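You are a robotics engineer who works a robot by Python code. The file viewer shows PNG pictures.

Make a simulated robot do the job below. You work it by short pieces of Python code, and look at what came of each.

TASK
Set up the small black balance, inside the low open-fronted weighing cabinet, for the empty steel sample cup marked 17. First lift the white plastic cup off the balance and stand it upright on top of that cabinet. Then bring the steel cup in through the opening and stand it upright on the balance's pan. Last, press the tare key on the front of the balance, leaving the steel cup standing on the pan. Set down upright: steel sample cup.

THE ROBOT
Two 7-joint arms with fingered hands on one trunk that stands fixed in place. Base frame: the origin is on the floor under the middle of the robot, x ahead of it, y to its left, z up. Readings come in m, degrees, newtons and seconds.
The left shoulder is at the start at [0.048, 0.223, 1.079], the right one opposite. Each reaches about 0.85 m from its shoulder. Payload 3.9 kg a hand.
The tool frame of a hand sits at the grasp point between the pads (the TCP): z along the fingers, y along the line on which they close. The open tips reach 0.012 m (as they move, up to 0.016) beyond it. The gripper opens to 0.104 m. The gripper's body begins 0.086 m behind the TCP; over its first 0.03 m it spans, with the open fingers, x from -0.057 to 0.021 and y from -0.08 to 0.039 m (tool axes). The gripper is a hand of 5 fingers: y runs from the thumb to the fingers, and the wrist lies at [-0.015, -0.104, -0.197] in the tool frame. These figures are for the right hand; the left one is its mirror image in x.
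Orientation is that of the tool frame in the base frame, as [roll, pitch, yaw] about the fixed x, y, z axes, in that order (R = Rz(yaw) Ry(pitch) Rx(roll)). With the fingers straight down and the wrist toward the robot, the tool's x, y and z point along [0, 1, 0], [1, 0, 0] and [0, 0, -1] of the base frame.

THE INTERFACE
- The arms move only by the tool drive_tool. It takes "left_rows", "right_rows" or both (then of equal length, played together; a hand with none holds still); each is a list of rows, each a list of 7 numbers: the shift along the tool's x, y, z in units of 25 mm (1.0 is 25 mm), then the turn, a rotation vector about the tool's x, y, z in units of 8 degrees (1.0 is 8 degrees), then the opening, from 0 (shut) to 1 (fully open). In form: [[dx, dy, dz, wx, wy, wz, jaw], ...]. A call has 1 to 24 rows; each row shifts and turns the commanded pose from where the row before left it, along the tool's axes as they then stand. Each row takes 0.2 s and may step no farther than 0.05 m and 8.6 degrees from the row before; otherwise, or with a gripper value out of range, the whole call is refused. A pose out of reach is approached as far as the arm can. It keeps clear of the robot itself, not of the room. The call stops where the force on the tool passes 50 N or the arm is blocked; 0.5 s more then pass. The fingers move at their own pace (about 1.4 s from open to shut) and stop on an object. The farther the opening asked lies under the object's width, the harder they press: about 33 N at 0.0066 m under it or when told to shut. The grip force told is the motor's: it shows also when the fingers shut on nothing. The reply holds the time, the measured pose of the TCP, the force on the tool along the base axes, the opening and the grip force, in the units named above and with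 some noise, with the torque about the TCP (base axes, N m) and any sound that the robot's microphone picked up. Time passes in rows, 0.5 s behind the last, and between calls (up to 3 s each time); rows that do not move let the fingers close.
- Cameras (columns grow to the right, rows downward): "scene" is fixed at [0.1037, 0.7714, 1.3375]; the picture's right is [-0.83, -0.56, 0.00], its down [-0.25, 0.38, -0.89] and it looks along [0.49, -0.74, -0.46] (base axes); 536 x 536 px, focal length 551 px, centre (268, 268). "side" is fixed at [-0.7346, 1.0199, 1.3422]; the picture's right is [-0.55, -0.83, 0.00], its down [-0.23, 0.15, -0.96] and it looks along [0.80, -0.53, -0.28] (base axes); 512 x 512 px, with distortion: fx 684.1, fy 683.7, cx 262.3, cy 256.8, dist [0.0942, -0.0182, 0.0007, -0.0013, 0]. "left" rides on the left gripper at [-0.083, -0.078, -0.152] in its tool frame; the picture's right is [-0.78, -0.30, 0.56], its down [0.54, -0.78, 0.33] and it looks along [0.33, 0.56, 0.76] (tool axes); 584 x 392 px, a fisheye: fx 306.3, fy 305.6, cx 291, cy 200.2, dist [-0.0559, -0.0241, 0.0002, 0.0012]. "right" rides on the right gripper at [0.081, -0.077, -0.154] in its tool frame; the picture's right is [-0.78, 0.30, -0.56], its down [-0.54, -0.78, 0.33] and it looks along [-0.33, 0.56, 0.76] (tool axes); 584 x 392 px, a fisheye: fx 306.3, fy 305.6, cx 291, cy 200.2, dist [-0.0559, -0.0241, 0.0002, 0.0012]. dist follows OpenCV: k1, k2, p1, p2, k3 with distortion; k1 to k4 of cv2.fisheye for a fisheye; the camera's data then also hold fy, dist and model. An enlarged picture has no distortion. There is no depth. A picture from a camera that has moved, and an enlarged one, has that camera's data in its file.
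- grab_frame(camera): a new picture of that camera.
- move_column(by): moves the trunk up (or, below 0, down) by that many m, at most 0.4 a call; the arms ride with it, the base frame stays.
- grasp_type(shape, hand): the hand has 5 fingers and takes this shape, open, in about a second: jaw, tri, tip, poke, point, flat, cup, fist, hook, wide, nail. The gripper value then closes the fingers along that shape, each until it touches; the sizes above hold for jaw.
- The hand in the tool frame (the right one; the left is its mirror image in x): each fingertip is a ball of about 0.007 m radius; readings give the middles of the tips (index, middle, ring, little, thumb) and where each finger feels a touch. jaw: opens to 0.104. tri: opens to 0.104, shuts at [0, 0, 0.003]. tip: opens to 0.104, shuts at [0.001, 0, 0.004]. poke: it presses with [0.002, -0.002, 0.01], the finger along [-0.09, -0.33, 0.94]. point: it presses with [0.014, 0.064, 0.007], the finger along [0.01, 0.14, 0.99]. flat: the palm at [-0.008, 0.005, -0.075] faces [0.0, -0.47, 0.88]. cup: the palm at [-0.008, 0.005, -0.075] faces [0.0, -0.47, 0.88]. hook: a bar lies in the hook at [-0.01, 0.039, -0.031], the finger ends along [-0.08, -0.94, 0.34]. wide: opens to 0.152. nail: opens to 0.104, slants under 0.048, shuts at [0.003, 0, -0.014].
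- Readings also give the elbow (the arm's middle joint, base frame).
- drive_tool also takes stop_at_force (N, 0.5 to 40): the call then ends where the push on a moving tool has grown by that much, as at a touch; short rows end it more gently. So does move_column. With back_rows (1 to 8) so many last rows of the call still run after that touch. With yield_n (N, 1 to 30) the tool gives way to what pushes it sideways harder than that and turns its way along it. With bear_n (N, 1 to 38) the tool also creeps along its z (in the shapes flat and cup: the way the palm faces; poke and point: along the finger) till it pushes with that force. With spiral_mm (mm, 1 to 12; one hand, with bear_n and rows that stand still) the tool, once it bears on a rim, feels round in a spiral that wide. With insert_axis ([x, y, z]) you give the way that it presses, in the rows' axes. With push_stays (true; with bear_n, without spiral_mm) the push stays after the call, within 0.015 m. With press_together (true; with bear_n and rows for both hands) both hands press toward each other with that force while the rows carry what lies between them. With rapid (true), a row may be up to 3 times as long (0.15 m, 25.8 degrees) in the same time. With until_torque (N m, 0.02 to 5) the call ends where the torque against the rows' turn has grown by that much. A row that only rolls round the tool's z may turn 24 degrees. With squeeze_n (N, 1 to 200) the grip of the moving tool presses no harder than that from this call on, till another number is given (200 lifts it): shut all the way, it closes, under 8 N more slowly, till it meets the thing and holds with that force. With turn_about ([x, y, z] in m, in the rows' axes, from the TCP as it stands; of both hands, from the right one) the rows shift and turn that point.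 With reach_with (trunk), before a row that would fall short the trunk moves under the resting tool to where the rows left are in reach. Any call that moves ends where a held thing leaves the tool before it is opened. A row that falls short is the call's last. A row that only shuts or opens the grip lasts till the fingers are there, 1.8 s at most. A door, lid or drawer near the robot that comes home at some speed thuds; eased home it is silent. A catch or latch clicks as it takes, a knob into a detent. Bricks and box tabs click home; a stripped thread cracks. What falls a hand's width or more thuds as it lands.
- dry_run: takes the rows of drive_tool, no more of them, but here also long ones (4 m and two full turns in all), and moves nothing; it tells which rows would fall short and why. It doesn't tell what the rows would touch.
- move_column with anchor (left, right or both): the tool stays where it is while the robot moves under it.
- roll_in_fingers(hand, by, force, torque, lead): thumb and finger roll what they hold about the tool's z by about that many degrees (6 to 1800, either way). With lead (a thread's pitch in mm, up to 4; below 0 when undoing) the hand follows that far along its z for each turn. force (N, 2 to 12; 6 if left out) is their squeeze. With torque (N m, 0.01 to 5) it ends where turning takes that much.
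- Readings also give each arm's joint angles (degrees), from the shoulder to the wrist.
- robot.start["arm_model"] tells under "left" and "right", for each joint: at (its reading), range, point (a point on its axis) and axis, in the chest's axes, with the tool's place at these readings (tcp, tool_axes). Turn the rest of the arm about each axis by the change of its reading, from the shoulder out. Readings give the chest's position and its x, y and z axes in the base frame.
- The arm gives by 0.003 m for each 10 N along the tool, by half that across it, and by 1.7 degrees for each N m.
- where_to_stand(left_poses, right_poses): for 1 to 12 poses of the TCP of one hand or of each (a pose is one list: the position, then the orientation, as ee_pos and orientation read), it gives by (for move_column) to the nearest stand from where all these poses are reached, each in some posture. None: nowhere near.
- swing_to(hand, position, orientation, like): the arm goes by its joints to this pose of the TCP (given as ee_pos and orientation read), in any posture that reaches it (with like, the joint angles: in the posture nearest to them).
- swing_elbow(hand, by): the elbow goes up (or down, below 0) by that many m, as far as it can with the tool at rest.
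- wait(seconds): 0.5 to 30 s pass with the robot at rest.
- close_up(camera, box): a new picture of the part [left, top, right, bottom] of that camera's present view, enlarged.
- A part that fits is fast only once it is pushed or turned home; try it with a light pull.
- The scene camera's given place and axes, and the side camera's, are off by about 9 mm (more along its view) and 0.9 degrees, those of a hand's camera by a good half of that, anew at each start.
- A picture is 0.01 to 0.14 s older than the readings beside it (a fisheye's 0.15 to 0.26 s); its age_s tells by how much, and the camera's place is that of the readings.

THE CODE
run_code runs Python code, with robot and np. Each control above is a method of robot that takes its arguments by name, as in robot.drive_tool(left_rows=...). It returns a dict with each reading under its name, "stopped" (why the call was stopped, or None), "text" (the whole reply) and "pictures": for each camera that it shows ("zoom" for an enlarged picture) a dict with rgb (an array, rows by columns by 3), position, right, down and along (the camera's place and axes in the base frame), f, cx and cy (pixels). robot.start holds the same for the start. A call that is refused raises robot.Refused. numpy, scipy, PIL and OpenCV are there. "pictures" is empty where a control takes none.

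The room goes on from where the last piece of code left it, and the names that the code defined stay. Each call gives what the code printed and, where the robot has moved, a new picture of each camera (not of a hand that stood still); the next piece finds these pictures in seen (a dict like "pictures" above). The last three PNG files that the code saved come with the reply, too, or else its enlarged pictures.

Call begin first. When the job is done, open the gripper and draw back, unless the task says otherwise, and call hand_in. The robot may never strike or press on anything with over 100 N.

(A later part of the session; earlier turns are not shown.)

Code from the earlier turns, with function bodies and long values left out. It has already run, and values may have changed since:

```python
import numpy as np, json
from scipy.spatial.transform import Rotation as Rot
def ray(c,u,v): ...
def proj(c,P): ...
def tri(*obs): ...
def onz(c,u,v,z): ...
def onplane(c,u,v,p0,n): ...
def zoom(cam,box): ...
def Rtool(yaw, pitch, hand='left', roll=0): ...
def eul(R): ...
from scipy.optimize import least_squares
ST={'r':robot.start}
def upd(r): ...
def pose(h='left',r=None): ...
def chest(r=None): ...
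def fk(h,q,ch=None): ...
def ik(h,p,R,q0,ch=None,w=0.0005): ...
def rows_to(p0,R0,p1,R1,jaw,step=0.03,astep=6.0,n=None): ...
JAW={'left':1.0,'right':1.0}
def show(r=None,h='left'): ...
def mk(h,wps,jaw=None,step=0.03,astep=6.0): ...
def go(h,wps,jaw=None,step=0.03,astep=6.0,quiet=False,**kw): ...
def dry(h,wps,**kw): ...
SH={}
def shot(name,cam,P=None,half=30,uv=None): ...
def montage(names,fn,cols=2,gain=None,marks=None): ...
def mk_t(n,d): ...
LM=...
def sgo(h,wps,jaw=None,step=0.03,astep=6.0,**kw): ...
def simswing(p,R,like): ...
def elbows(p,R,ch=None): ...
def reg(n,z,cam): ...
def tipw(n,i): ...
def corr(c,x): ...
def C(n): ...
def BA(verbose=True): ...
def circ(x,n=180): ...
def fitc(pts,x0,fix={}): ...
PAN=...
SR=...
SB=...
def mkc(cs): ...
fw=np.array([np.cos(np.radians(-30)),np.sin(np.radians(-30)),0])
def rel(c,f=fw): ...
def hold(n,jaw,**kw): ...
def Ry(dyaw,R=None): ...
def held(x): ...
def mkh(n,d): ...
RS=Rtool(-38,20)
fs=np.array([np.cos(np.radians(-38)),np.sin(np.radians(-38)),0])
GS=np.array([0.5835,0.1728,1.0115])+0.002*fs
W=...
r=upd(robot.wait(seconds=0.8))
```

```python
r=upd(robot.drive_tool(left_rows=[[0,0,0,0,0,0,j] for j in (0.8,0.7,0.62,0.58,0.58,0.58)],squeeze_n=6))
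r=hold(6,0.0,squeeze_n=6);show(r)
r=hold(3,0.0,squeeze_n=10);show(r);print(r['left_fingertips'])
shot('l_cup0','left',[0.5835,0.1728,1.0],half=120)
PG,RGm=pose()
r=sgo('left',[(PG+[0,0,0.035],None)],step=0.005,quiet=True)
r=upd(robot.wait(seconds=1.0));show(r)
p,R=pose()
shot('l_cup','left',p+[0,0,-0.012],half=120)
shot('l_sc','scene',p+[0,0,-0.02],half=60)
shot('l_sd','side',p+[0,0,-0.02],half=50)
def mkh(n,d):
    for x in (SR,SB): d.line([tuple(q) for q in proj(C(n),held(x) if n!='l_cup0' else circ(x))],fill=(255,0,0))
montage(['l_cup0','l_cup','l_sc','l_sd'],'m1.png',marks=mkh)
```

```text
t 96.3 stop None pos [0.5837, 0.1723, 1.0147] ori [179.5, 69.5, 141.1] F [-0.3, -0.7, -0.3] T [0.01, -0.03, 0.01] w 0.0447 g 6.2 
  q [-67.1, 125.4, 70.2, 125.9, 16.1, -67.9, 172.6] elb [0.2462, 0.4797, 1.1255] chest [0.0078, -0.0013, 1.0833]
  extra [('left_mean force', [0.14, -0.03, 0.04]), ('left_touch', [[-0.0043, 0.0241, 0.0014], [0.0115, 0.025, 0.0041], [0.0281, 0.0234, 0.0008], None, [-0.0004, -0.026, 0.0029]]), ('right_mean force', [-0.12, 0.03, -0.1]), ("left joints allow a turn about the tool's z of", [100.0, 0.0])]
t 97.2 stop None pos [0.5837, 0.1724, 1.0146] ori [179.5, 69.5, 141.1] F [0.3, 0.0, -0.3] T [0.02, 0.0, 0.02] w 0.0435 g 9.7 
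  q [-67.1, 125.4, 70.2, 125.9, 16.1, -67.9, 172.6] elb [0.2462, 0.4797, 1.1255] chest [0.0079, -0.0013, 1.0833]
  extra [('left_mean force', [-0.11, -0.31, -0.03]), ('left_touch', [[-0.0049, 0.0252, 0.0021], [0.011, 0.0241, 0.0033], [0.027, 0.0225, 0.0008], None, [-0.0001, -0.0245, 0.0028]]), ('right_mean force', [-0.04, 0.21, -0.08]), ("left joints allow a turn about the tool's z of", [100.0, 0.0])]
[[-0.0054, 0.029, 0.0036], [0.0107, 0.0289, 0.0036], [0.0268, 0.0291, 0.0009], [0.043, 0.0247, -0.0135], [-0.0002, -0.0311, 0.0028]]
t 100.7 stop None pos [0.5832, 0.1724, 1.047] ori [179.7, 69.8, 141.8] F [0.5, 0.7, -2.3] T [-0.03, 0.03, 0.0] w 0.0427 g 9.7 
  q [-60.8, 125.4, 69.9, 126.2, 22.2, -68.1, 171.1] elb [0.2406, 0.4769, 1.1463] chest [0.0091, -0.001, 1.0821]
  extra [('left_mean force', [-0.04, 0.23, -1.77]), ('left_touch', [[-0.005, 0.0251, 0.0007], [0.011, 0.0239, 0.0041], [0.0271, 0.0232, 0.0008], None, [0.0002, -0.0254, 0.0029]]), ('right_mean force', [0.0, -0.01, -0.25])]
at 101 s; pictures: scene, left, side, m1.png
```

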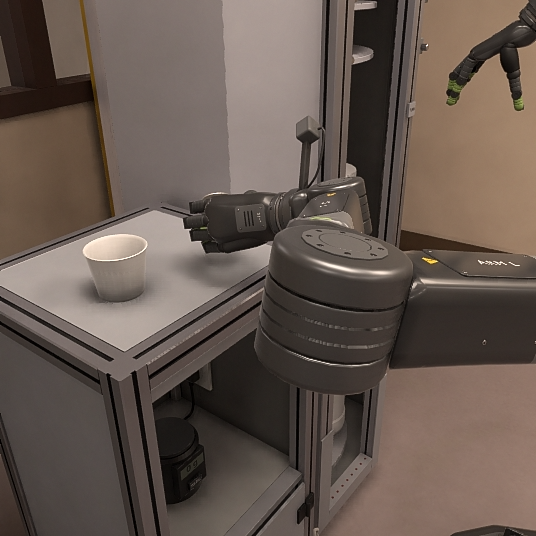

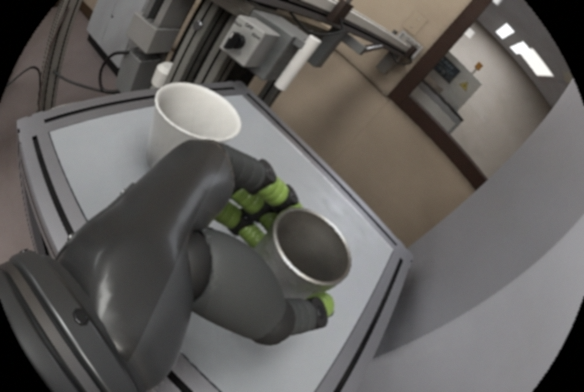

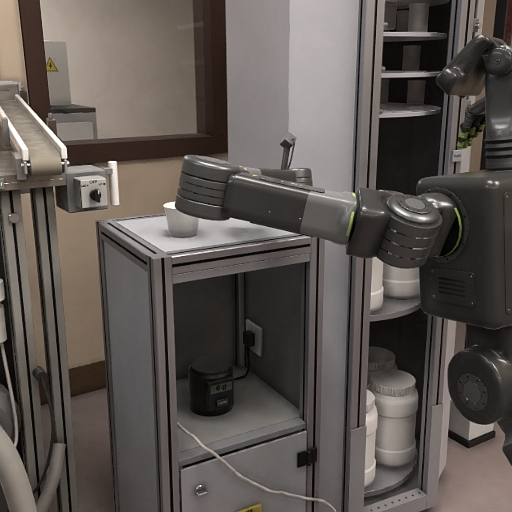

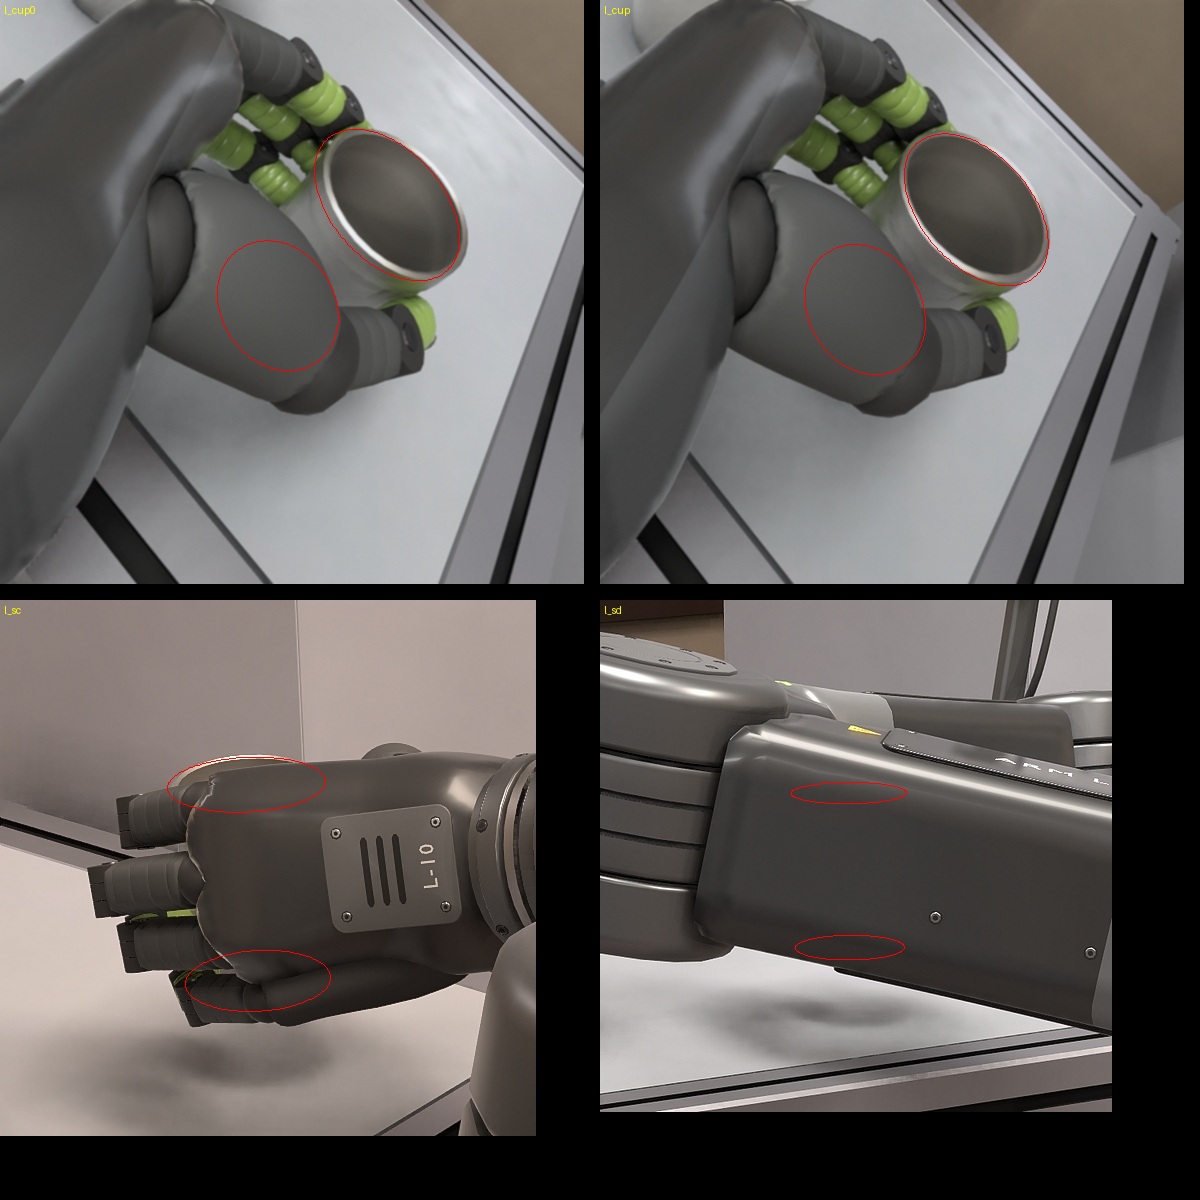

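```python
def Ry(yaw,R=None): return Rot.from_euler('z',yaw+38.5,degrees=True).as_matrix()@(RGm if R is None else R)
r=sgo('left',[([0.48,0.28,1.06],Ry(-45)),([0.46,0.39,1.06],Ry(-50)),([0.38,0.39,1.05],Ry(-55))],step=0.015,astep=3)
r=upd(robot.wait(seconds=0.8))
p,R=pose()
shot('m_cup','left',p+[0,0,-0.012],half=80)
shot('m_sc','scene',p+[0,0,-0.02],half=70)
montage(['m_cup','m_sc'],'m1.png',marks=mkh)
dry('left',[([0.37,0.38,0.90],Ry(-52)),([0.38,0.31,0.72],Ry(-45))],step=0.02)
```

```text
t 106.5 stop None pos [0.3805, 0.39, 1.0483] ori [179.9, 70.0, 125.0] F [-0.1, -0.2, -2.5] T [0.0, -0.01, 0.01] w 0.0427 g 10.1 
  q [-44.7, 55.4, 77.0, 131.3, 97.4, -43.7, 67.4] elb [-0.0844, 0.504, 0.9676] chest [0.0089, 0.0009, 1.0775]
  extra [('left_touch', [[-0.0041, 0.0253, 0.0024], [0.0103, 0.0245, 0.0039], [0.0264, 0.0232, 0.0026], None, [-0.0002, -0.0245, 0.0031]]), ("left joints allow a turn about the tool's z of", [220.0, -130.0])]
every row is in reach
left fingertips at the last pose, as now bent (base frame): [[0.403, 0.327, 0.724], [0.4, 0.331, 0.71], [0.393, 0.338, 0.695], [0.377, 0.348, 0.685], [0.36, 0.287, 0.72]]
at 107 s; pictures: scene, left, side, m1.png
```

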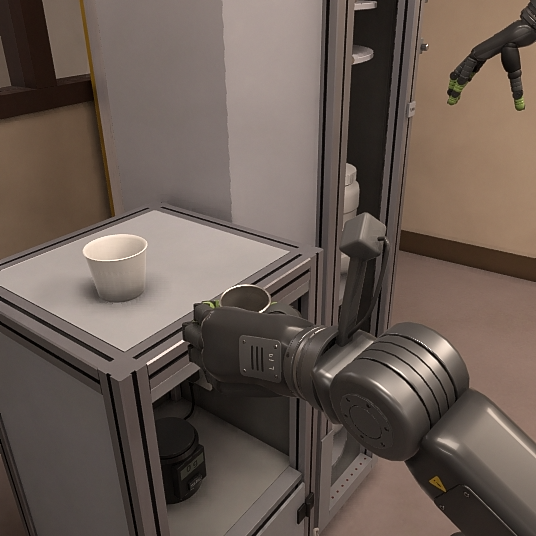

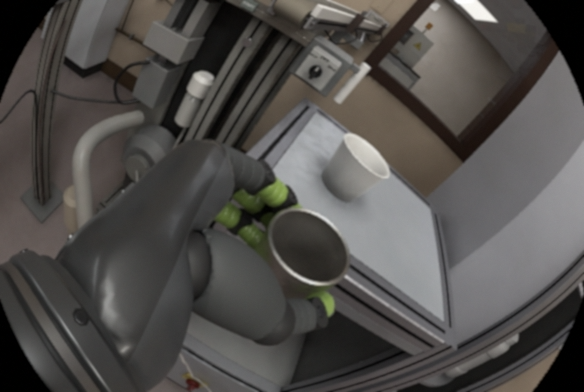

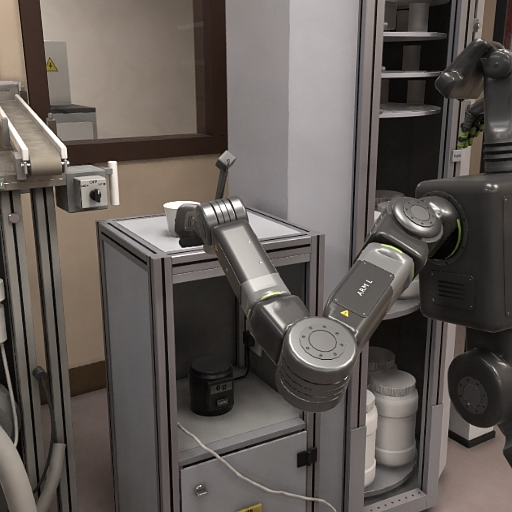

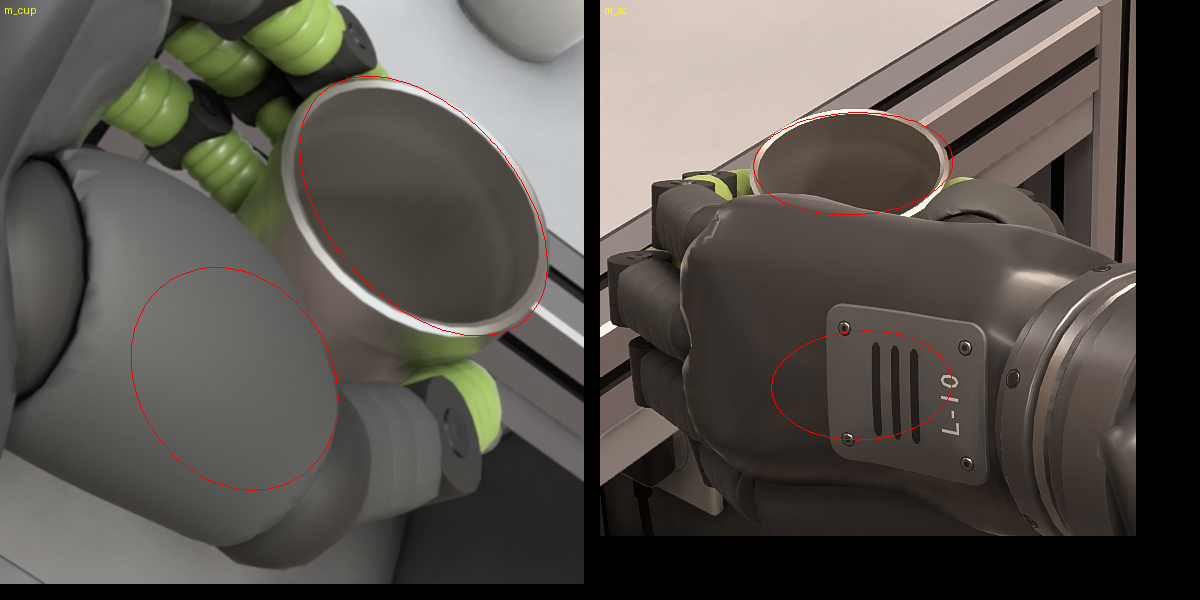

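```python
def circ3(x,rad,n=720,off=0):
    nrm=np.array([x[3],x[4],1.]);nrm/=np.linalg.norm(nrm);a=np.cross(nrm,[0,1,0]);a/=np.linalg.norm(a);b=np.cross(nrm,a)
    t=np.linspace(0,2*np.pi,n);return x[:3]+off*nrm+rad*(np.outer(np.cos(t),a)+np.outer(np.sin(t),b)),nrm
def fit3(pts,x0,rad=0.026):
    def res(x):
        out=[]
        for s,uvs in pts.items():
            c=C(s);Q=proj(c,circ3(x,rad,1440)[0]);d=np.linalg.norm(x[:3]-c['position'])
            for uv in uvs:
                i=np.argmin(np.linalg.norm(Q[:-1]-uv,axis=1));t=Q[i+1]-Q[i];t/=np.linalg.norm(t)
                e=np.array(uv)-Q[i];out.append((e[0]*t[1]-e[1]*t[0])/c['f']*d*1000)
        return np.array(out)
    s=least_squares(lambda y:res(y-1),np.array(x0)+1,x_scale=[.001,.001,.001,.02,.02],diff_step=1e-4);x=s.x-1
    p,R=SH[list(pts)[0]]['tool'];nrm=circ3(x,rad)[1]
    print('rim in tool',R.T@(x[:3]-p),'axis in tool',R.T@nrm,'tilt xy deg',np.degrees(np.arctan(x[3:])),'rms',np.sqrt(np.mean(s.fun**2)).round(2));return x
x=fit3({'m_cup':[(282,160),(290,120),(320,86),(365,75),(420,88),(480,128),(525,185),(548,250),(535,305),(500,330),(465,335),(400,322),(350,294),(305,243),(287,200)]},np.r_[p+[0,0,0.017],0,0])
x=fit3({'m_sc':[(150,168),(165,133),(210,112),(250,108),(300,115),(340,140),(351,168),(340,195),(308,217)]},np.r_[p+[0,0,0.017],0,0])
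print('upright axis in tool at grasp',RGm.T@[0,0,1])
r=sgo('left',[([0.37,0.38,0.90],Ry(-52)),([0.38,0.31,0.72],Ry(-45))],step=0.02,astep=3)
r=upd(robot.wait(seconds=0.8))
p,R=pose()
shot('n_cup','left',p+[0,0,-0.005],half=80)
shot('n_sc','scene',p+[0,0,-0.02],half=50)
shot('n_sd','side',p+[0,0,-0.02],half=43)
montage(['n_cup','n_sc','n_sd'],'m1.png',marks=mkh)
```

```text
rim in tool [-0.0153 -0.0002 -0.0093] axis in tool [-0.8997  0.0159 -0.4362] tilt xy deg [-2.7518  5.2461] rms 0.29
rim in tool [-0.0162  0.0009 -0.0121] axis in tool [-0.8985 -0.0488 -0.4363] tilt xy deg [-5.8043  3.1367] rms 0.13
upright axis in tool at grasp [-0.9367  0.0031 -0.3502]
t 111.9 stop None pos [0.3788, 0.3111, 0.721] ori [179.2, 69.4, 133.8] F [0.4, -0.2, -2.5] T [0.03, 0.02, 0.03] w 0.0434 g 9.7 
  q [-32.2, 26.2, 13.0, 118.1, 61.3, -8.6, 43.4] elb [-0.1253, 0.3742, 0.841] chest [0.0073, 0.0002, 1.0819]
  extra [('left_touch', [[-0.0046, 0.0243, 0.0011], [0.0114, 0.024, 0.0042], [0.0267, 0.0238, 0.002], None, [0.0001, -0.0247, 0.0022]]), ("left joints allow a turn about the tool's z of", [270.0, -140.0])]
at 113 s; pictures: scene, left, side, m1.png
```

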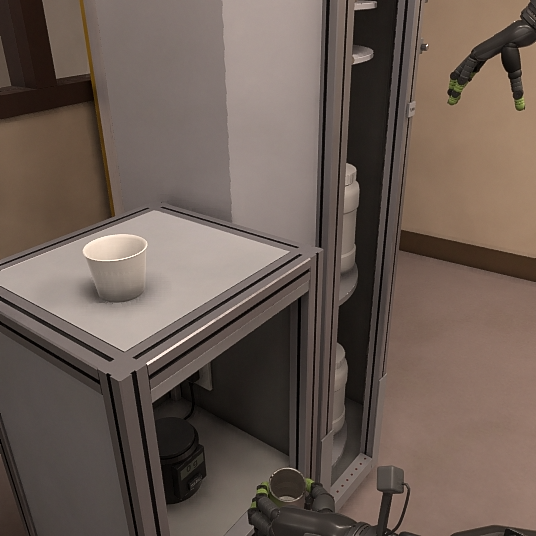

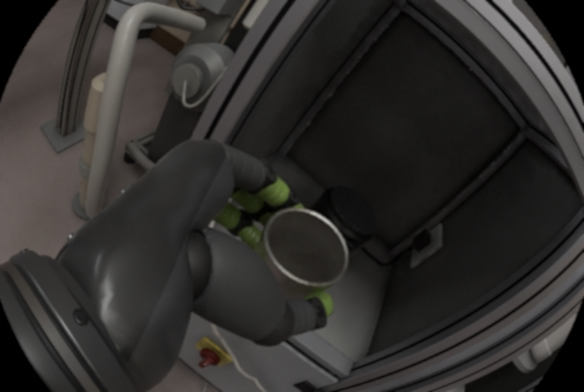

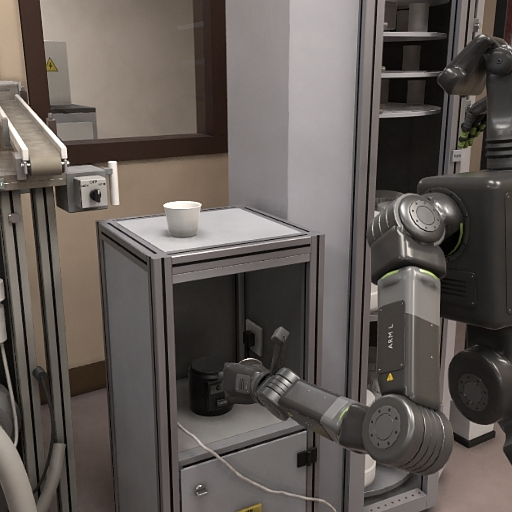

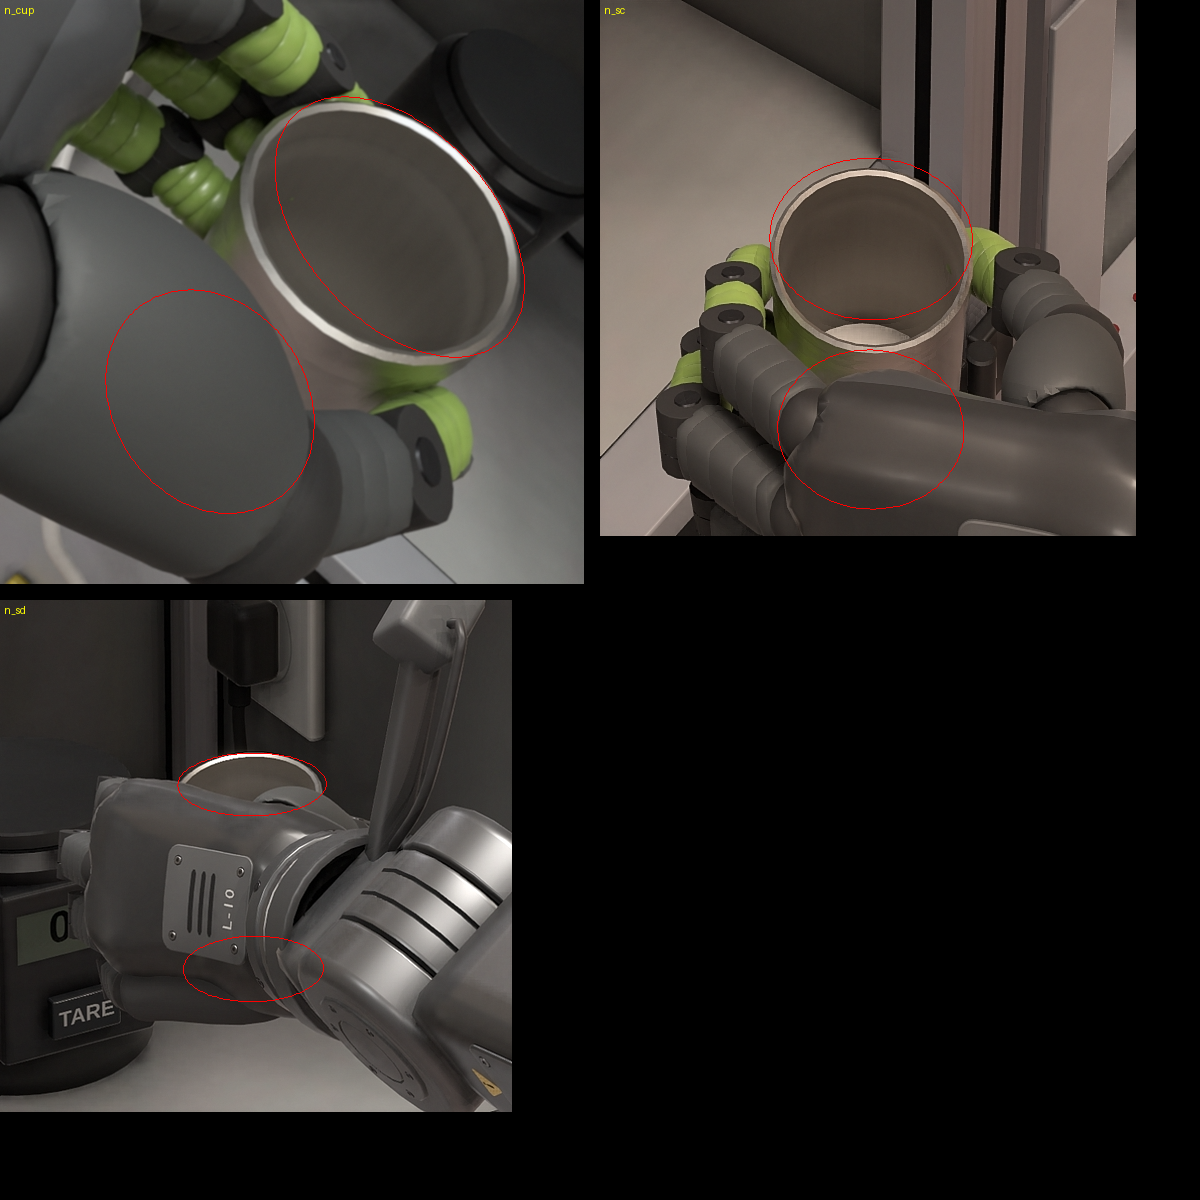

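```python
x1=fit3({'n_cup':[(239,190),(250,146),(280,113),(325,99),(380,106),(440,135),(490,183),(520,245),(518,290),(495,332),(455,357),(400,362),(345,348),(290,310),(252,252)]},np.r_[p+[0,0,0.017],0,0])
x2=fit3({'n_sc':[(171,255),(185,210),(220,180),(268,168),(320,182),(355,213),(368,258),(355,305),(320,338),(270,349),(220,337),(185,303)]},np.r_[p+[0,0,0.017],0,0])
print(ST['r']['left_fingertips'],ST['r'].get('left_touch'),ST['r'].get('left_mean force'))
```

```text
rim in tool [-0.0136 -0.0001 -0.0104] axis in tool [-0.8495  0.0086 -0.5274] tilt xy deg [-7.6675  8.3174] rms 0.23
rim in tool [-0.0002 -0.0024  0.0127] axis in tool [-0.8595  0.0429 -0.5093] tilt xy deg [-5.4176  8.8264] rms 0.13
[[-0.0061, 0.0279, 0.0046], [0.0111, 0.0289, 0.0043], [0.0276, 0.0275, 0.0007], [0.043, 0.0247, -0.0135], [-0.001, -0.0306, 0.0026]] [[-0.0051, 0.0237, 0.0], [0.0093, 0.0248, 0.0041], [0.0271, 0.0226, 0.0026], None, [-0.0007, -0.0232, 0.0024]] [0.16, 0.13, -1.97]
at 113 s; pictures: none, as the robot has not moved
```

```python
w=[([0.54,0.27,0.688],Rtool(-36,32)),([0.6875,0.2355,0.675],Rtool(-30,34))]
r=sgo('left',w,step=0.03,astep=4,squeeze_n=6.5)
r=upd(robot.wait(seconds=0.5));show(r)
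p,R=pose()
shot('o_cup','left',p+[0,0,-0.005],half=80)
shot('o_sc','scene',p+[0,0,-0.04],half=50)
shot('o_sd','side',p+[0,0,-0.05],half=43)
montage(['o_cup','o_sc','o_sd'],'m1.png',gain=0.7,marks=mkc([PAN]))
```

```text
t 116.3 stop None pos [0.6885, 0.2369, 0.6753] ori [179.4, 55.8, 149.9] F [-0.7, -0.3, -2.1] T [-0.01, 0.02, -0.02] w 0.0442 g 6.9 
  q [30.2, 12.0, -16.2, 72.3, -21.5, -36.3, 111.5] elb [0.1898, 0.2862, 0.7875] chest [0.0099, -0.0008, 1.0805]
  extra [('left_touch', [[-0.0041, 0.0221, 0.0014], [0.0115, 0.0241, 0.0046], [0.0254, 0.0226, 0.0028], None, [0.0006, -0.0248, 0.0019]]), ("left joints allow a turn about the tool's z of", [120.0, -140.0])]
t 116.8 stop None pos [0.6886, 0.237, 0.6754] ori [179.4, 55.8, 149.9] F [-0.2, 0.0, -1.9] T [0.02, -0.01, 0.0] w 0.0442 g 6.6 
  q [30.2, 12.0, -16.2, 72.3, -21.5, -36.3, 111.5] elb [0.1898, 0.2862, 0.7875] chest [0.01, -0.0008, 1.0805]
  extra [('left_mean force', [0.08, 0.36, -1.93]), ('left_touch', [[-0.0049, 0.0237, 0.0012], [0.0111, 0.0237, 0.004], [0.0259, 0.0236, 0.0032], None, [0.0004, -0.0248, 0.002]]), ('right_mean force', [-0.39, -0.36, 0.38])]
at 117 s; pictures: scene, left, side, m1.png
```

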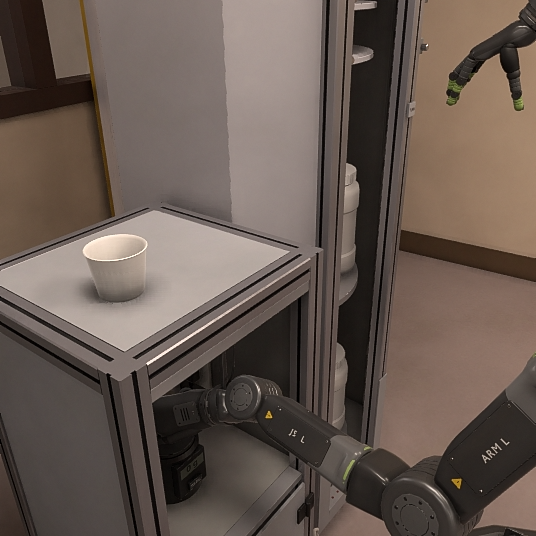

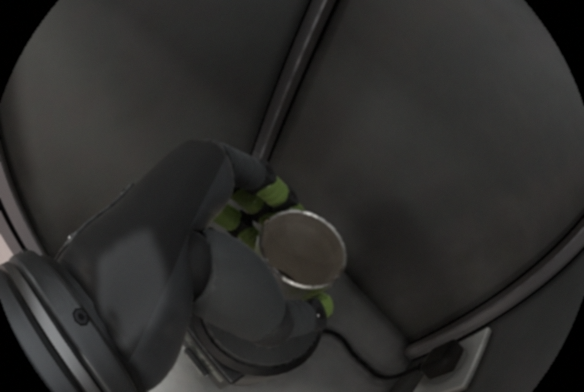

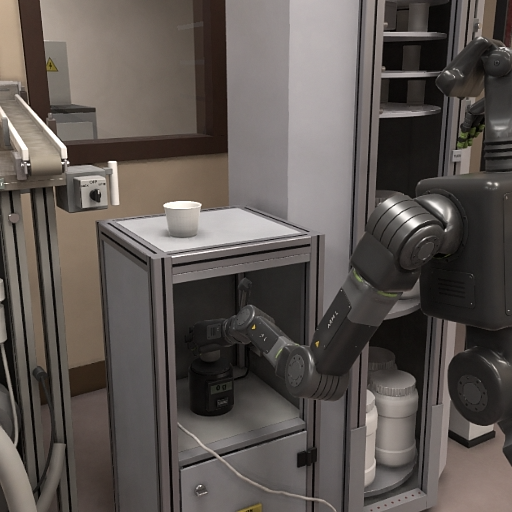

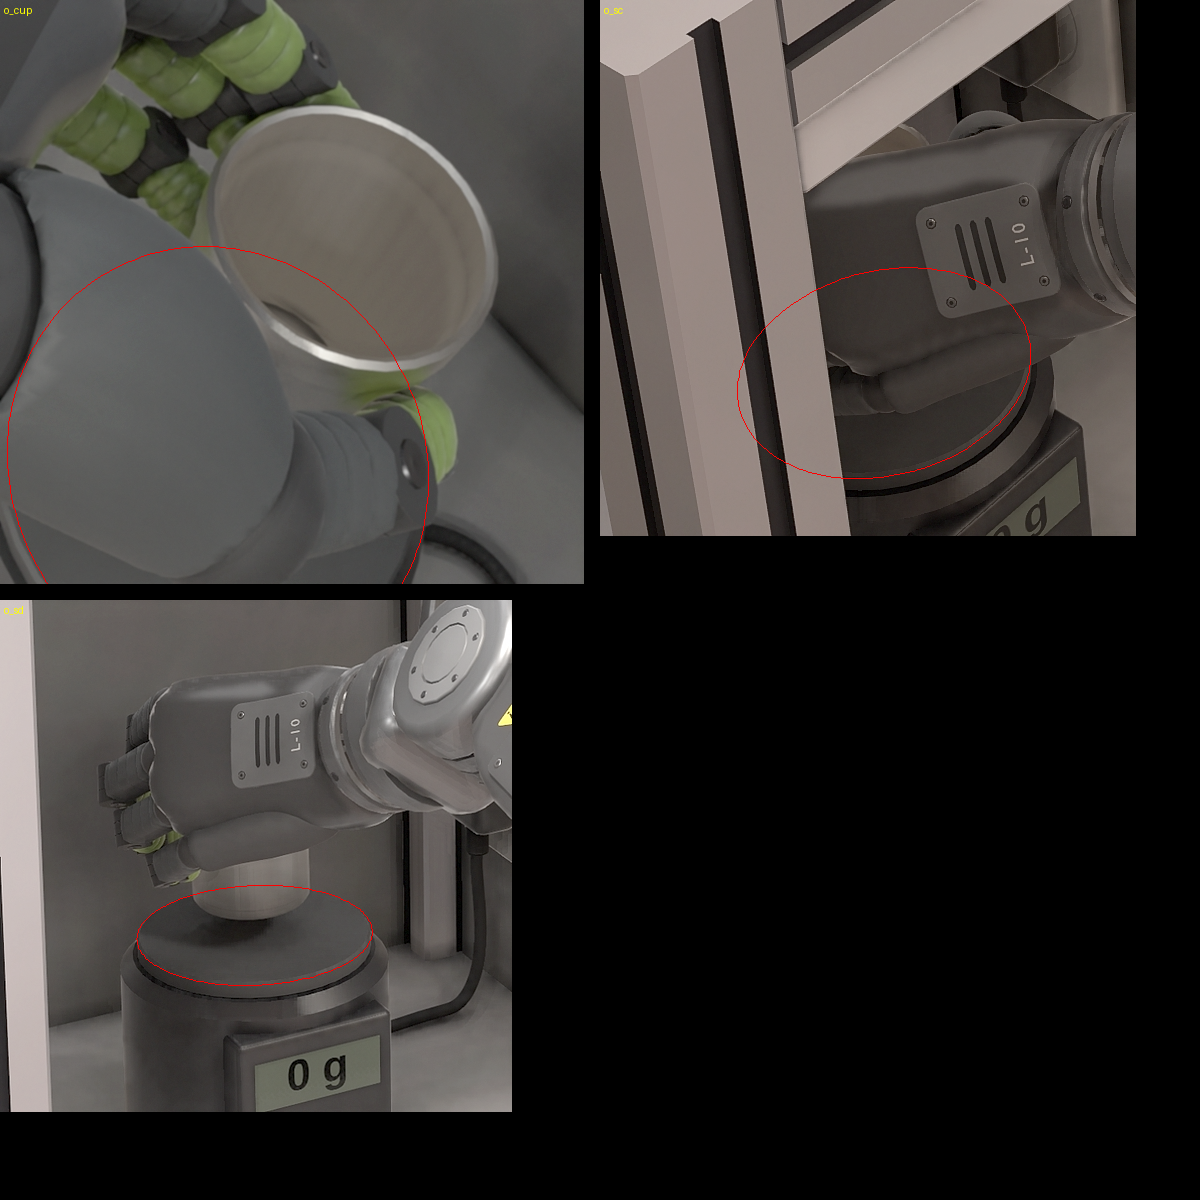

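```python
x=fit3({'o_cup':[(208,205),(218,163),(245,127),(290,108),(340,106),(400,124),(450,162),(485,212),(497,265),(487,312),(455,350),(400,370),(345,366),(290,341),(240,296),(215,250)]},np.r_[p+[0,0,0.017],0,0])
nrm=circ3(x,0.026)[1];base=x[:3]-0.072*nrm;print('base',base)
ax_t=R.T@nrm;b_t=R.T@(base-p)
# expect about 1 more degree of creep about the tool's y
a=np.degrees(np.arctan2(-ax_t[2],-ax_t[0]));print('axis angle',a)
assert a<42
RP=Rtool(-30,a+1.0)
PP=np.array([0.6865,0.236,0.5995])-RP@b_t;print(PP)
r=sgo('left',[(PP+[0,0,0.006],RP)],step=0.005,astep=2,quiet=True)
p,R=pose()
r=go('left',[(p-[0,0,0.013],None)],step=0.0015,stop_at_force=2.5)
r=upd(robot.wait(seconds=0.5));show(r)
p,R=pose()
shot('p_cup','left',p+[0,0,-0.005],half=80)
shot('p_sd','side',p+[0,0,-0.05],half=43)
montage(['p_cup','p_sd'],'m1.png',gain=0.7,marks=mkc([PAN]))
```

```text
rim in tool [-0.0095  0.0009 -0.0109] axis in tool [-0.8163  0.0117 -0.5775] tilt xy deg [-0.7749  0.8224] rms 0.08
base [0.6868 0.2384 0.6174]
axis angle 35.27859325287619
[0.6903 0.2338 0.6574]
t 119.5 stop stopped in row 6 (left hand): the force on the tool changed by as much as was asked; the commanded pose now lies on the row's line, as far along as the tool got pos [0.6906, 0.2347, 0.6565] ori [-179.8, 53.6, 150.3] F [-0.5, -0.1, -0.2] T [0.04, -0.04, 0.0] w 0.0441 g 6.4 
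  q [31.0, 11.1, -16.6, 69.3, -21.7, -36.2, 110.7] elb [0.1933, 0.2792, 0.7871] chest [0.0097, -0.001, 1.0805]
  extra [('left_touch', [[-0.0039, 0.0242, 0.0018], [0.0101, 0.0242, 0.0042], [0.0258, 0.023, 0.0028], None, [-0.0006, -0.0242, 0.0016]]), ("left joints allow a turn about the tool's z of", [110.0, -130.0]), ('stopped in row 6 (left hand)', "the force on the tool changed by as much as was asked; the commanded pose now lies on the row's line, as far along as the tool got")]
t 120.0 stop None pos [0.6906, 0.2348, 0.6566] ori [-179.8, 53.6, 150.3] F [0.5, -0.5, -0.4] T [0.02, -0.01, 0.04] w 0.0441 g 6.4 
  q [31.1, 11.1, -16.6, 69.3, -21.7, -36.2, 110.7] elb [0.1933, 0.2792, 0.7871] chest [0.0097, -0.001, 1.0805]
  extra [('left_mean force', [-0.24, -0.49, 0.31]), ('left_touch', [[-0.0043, 0.0239, 0.0016], [0.0091, 0.024, 0.0038], [0.0251, 0.023, 0.0016], None, [-0.0002, -0.0243, 0.0014]]), ('right_mean force', [0.2, 0.04, 0.22])]
at 120 s; pictures: scene, left, side, m1.png
```

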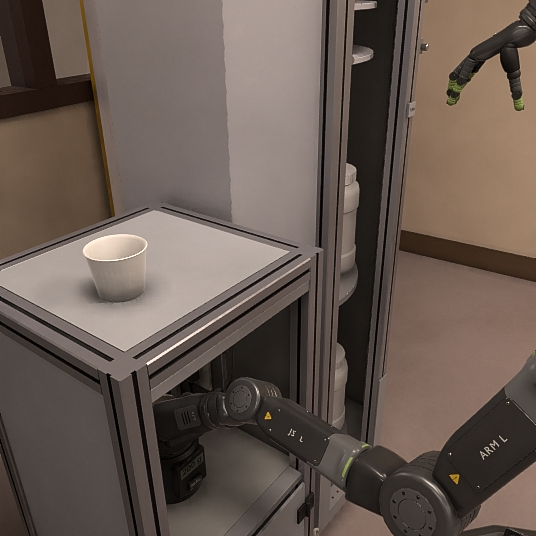

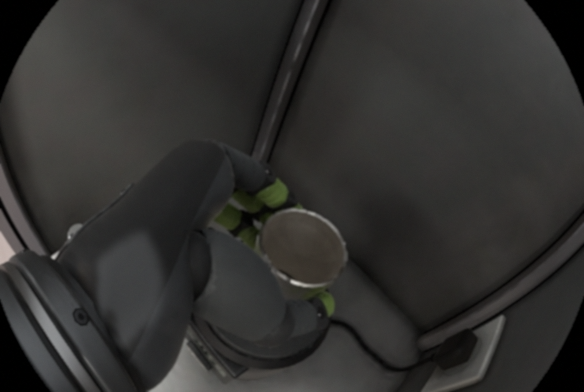

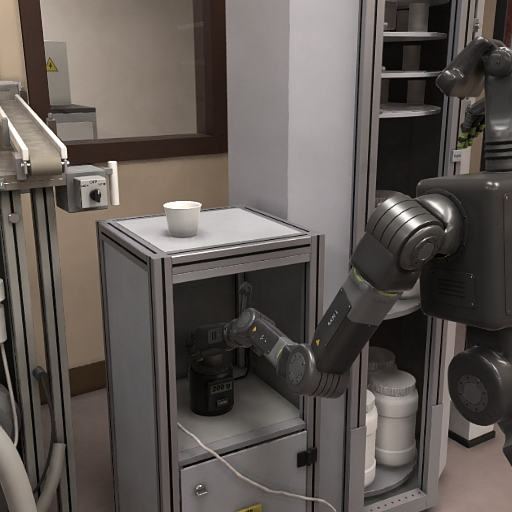

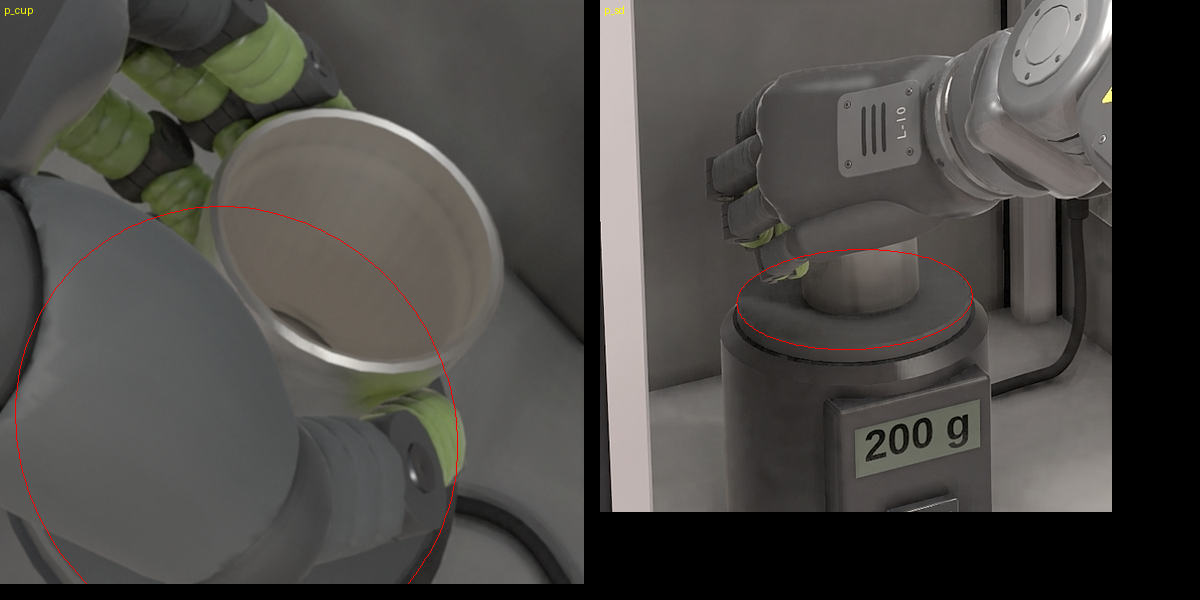

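```python
JAW['left']=0.95
r=upd(robot.drive_tool(left_rows=[[0,0,0,0,0,0,j] for j in (0.48,0.55,0.65,0.75,0.85,0.95,0.95,0.95)]));show(r)
p,R=pose()
r=sgo('left',[(p-0.10*fw+[0,0,0.012],None),([0.50,0.29,0.665],Rtool(-42,24))],step=0.012,astep=3)
r=upd(robot.wait(seconds=0.8))
shot('q_cup','left',[0.687,0.236,0.61],half=75)
shot('q_sd','side',[0.687,0.236,0.6],half=50)
shot('q_sc','scene',[0.67,0.236,0.58],half=60)
SP=[0.6865,0.236,0.5995+0.072,0.026]
montage(['q_cup','q_sd','q_sc'],'m1.png',gain=0.7,marks=mkc([PAN,SP]))
```

```text
t 128.1 stop None pos [0.6907, 0.2332, 0.6571] ori [-179.8, 53.6, 150.3] F [0.0, 0.9, -0.2] T [0.01, -0.02, -0.01] w 0.0928 g 0.0 
  q [31.2, 11.0, -16.6, 69.1, -21.7, -36.2, 110.7] elb [0.1952, 0.2834, 0.7897] chest [0.0097, -0.001, 1.0805]
  extra [('left_mean force', [-0.16, 0.13, 0.0]), ('right_mean force', [0.07, -0.13, -0.03]), ("left joints allow a turn about the tool's z of", [110.0, -130.0])]
t 132.8 stop None pos [0.5, 0.2889, 0.6628] ori [-179.6, 66.0, 138.4] F [0.9, 0.5, 0.1] T [0.01, 0.0, 0.0] w 0.0928 g 0.1 
  q [-6.4, 29.4, -6.2, 99.7, -7.6, -13.0, 111.5] elb [-0.0038, 0.3815, 0.7921] chest [0.0086, -0.0001, 1.0805]
  extra [("left joints allow a turn about the tool's z of", [320.0, -160.0])]
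at 134 s; pictures: scene, left, side, m1.png
```

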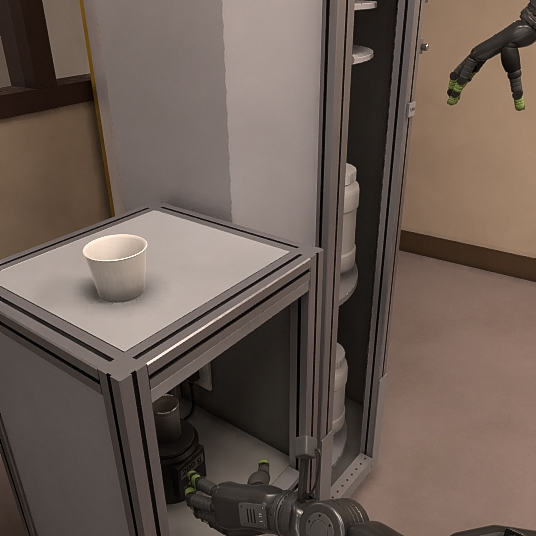

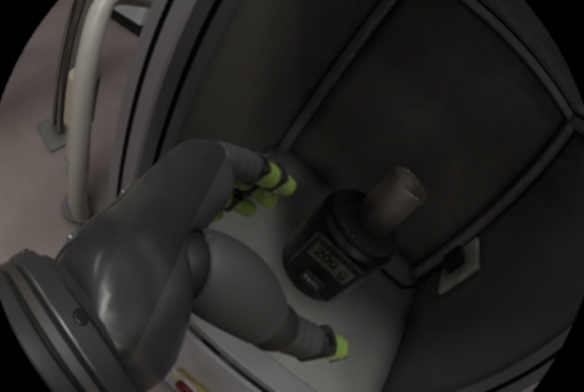

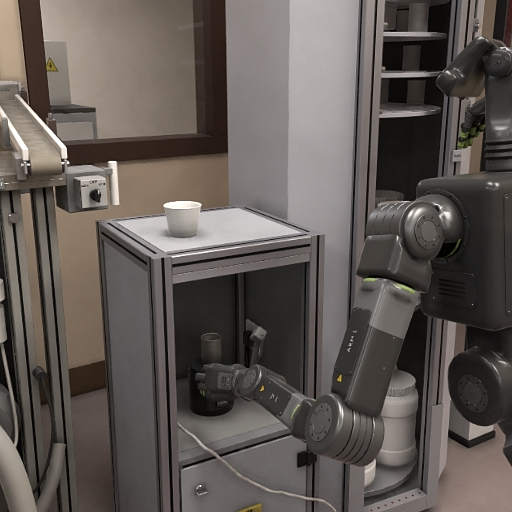

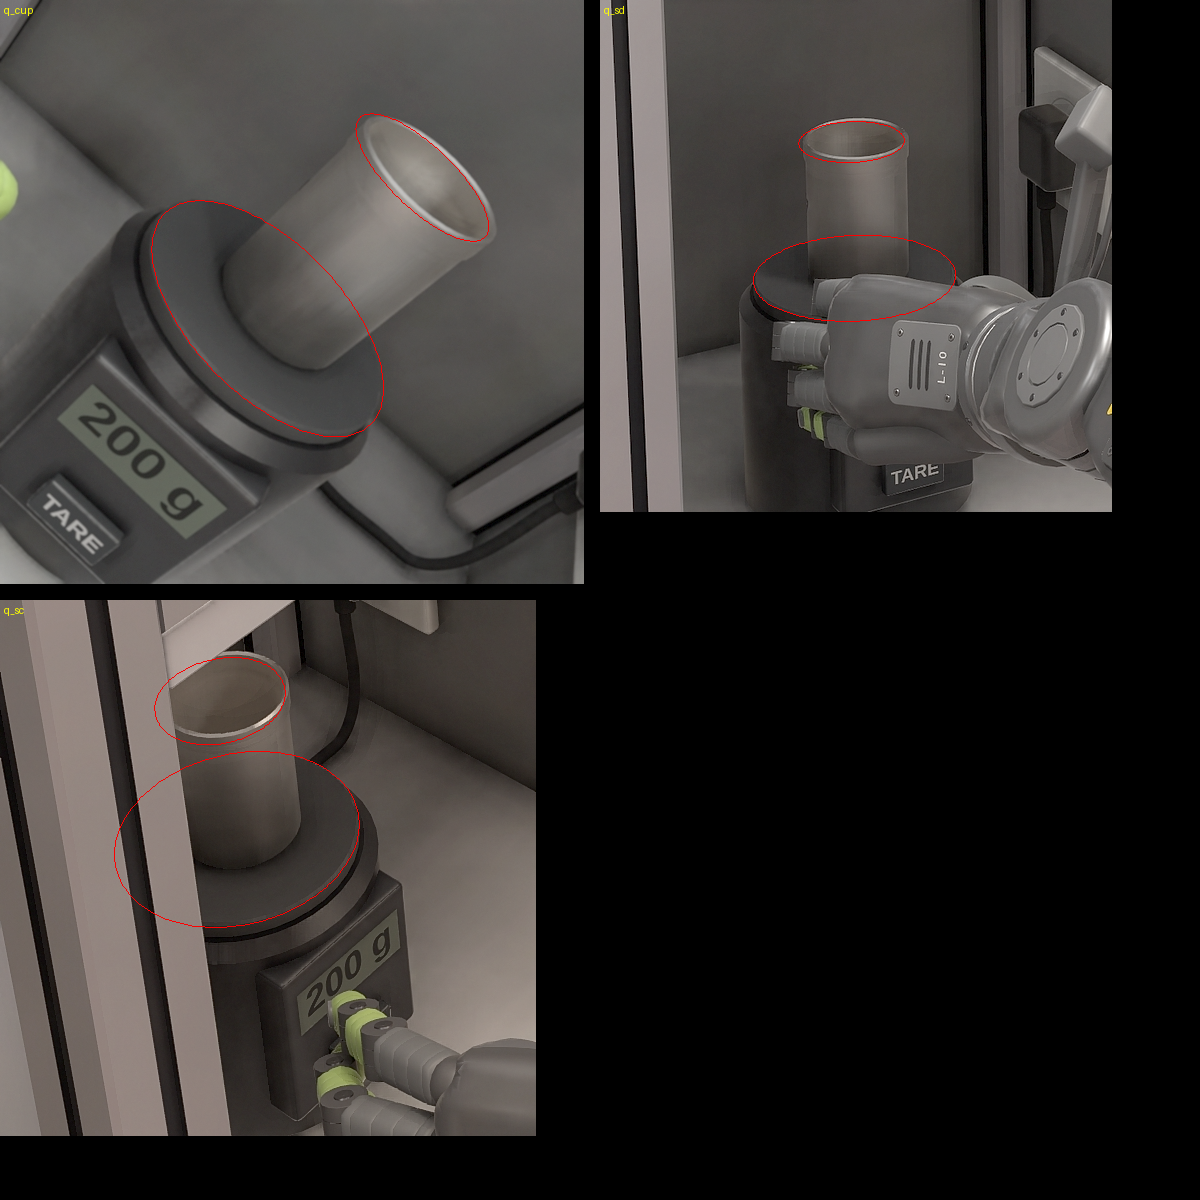

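```python
r=upd(robot.grasp_type(shape='point',hand='left'))
r=upd(robot.wait(seconds=1.0));show(r);print(r['left_fingertips'])
KEY=np.array(LM['tare']);kn=np.array([0.9974,-0.072,0])
TIP=np.array([-0.014,0.064,0.007])
for roll in (-55,55):
    Rk=Rtool(-18,5,roll=roll);print(roll,'tool y',Rk[:,1],'finger',Rk@[-0.01,0.14,0.99],'wrist',KEY+Rk@([0.015,-0.104,-0.197]-TIP),'cam',KEY+Rk@([-0.083,-0.078,-0.152]-TIP))
    print('  tips rel key',[(Rk@(t-TIP)).round(3).tolist() for t in np.array(r['left_fingertips'])])
print('floor',onplane(C('Z1'),470,490,[0.512,0.0833,0.5],kn))
p,R=pose()
shot('r_sc','scene',p+R@[0,0.03,-0.03],half=70);shot('r_l','left',p+R@[0,0.03,-0.02],half=120)
montage(['r_sc','r_l'],'m1.png',gain=0.7)
```

```text
t 138.2 stop None pos [0.5, 0.2888, 0.6632] ori [-179.6, 66.1, 138.4] F [-0.3, 0.2, -0.1] T [0.0, 0.0, -0.02] w 0.0 g 0.0 
  q [-6.4, 29.4, -6.2, 99.8, -7.6, -13.0, 111.5] elb [-0.0038, 0.3815, 0.7921] chest [0.0085, -0.0001, 1.0805]
  extra [('left_mean force', [0.14, -0.11, -0.05]), ('right_mean force', [-0.18, 0.01, -0.05])]
[[-0.0127, 0.0585, 0.0029], [0.0096, -0.0071, -0.0567], [0.0248, -0.0101, -0.0631], [0.0367, -0.01, -0.0672], [-0.0175, 0.0314, -0.0273]]
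-55 tool y [ 0.1093  0.5676 -0.816 ] finger [ 0.9563 -0.2177 -0.1948] wrist [0.4012 0.1858 0.6585] cam [0.4762 0.2616 0.6894]
  tips rel key [[-0.005, -0.003, 0.004], [-0.075, -0.039, 0.05], [-0.086, -0.05, 0.044], [-0.094, -0.058, 0.038], [-0.035, -0.005, 0.032]]
55 tool y [0.2451 0.5234 0.816 ] finger [ 0.9702 -0.2394  0.0337] wrist [0.3931 0.2384 0.3844] cam [0.4219 0.1603 0.4576]
  tips rel key [[-0.005, -0.001, -0.005], [-0.073, 0.001, -0.066], [-0.077, 0.014, -0.077], [-0.078, 0.024, -0.083], [-0.041, -0.009, -0.022]]
floor [0.518  0.1667 0.4833]
at 138 s; pictures: scene, left, side, m1.png
```

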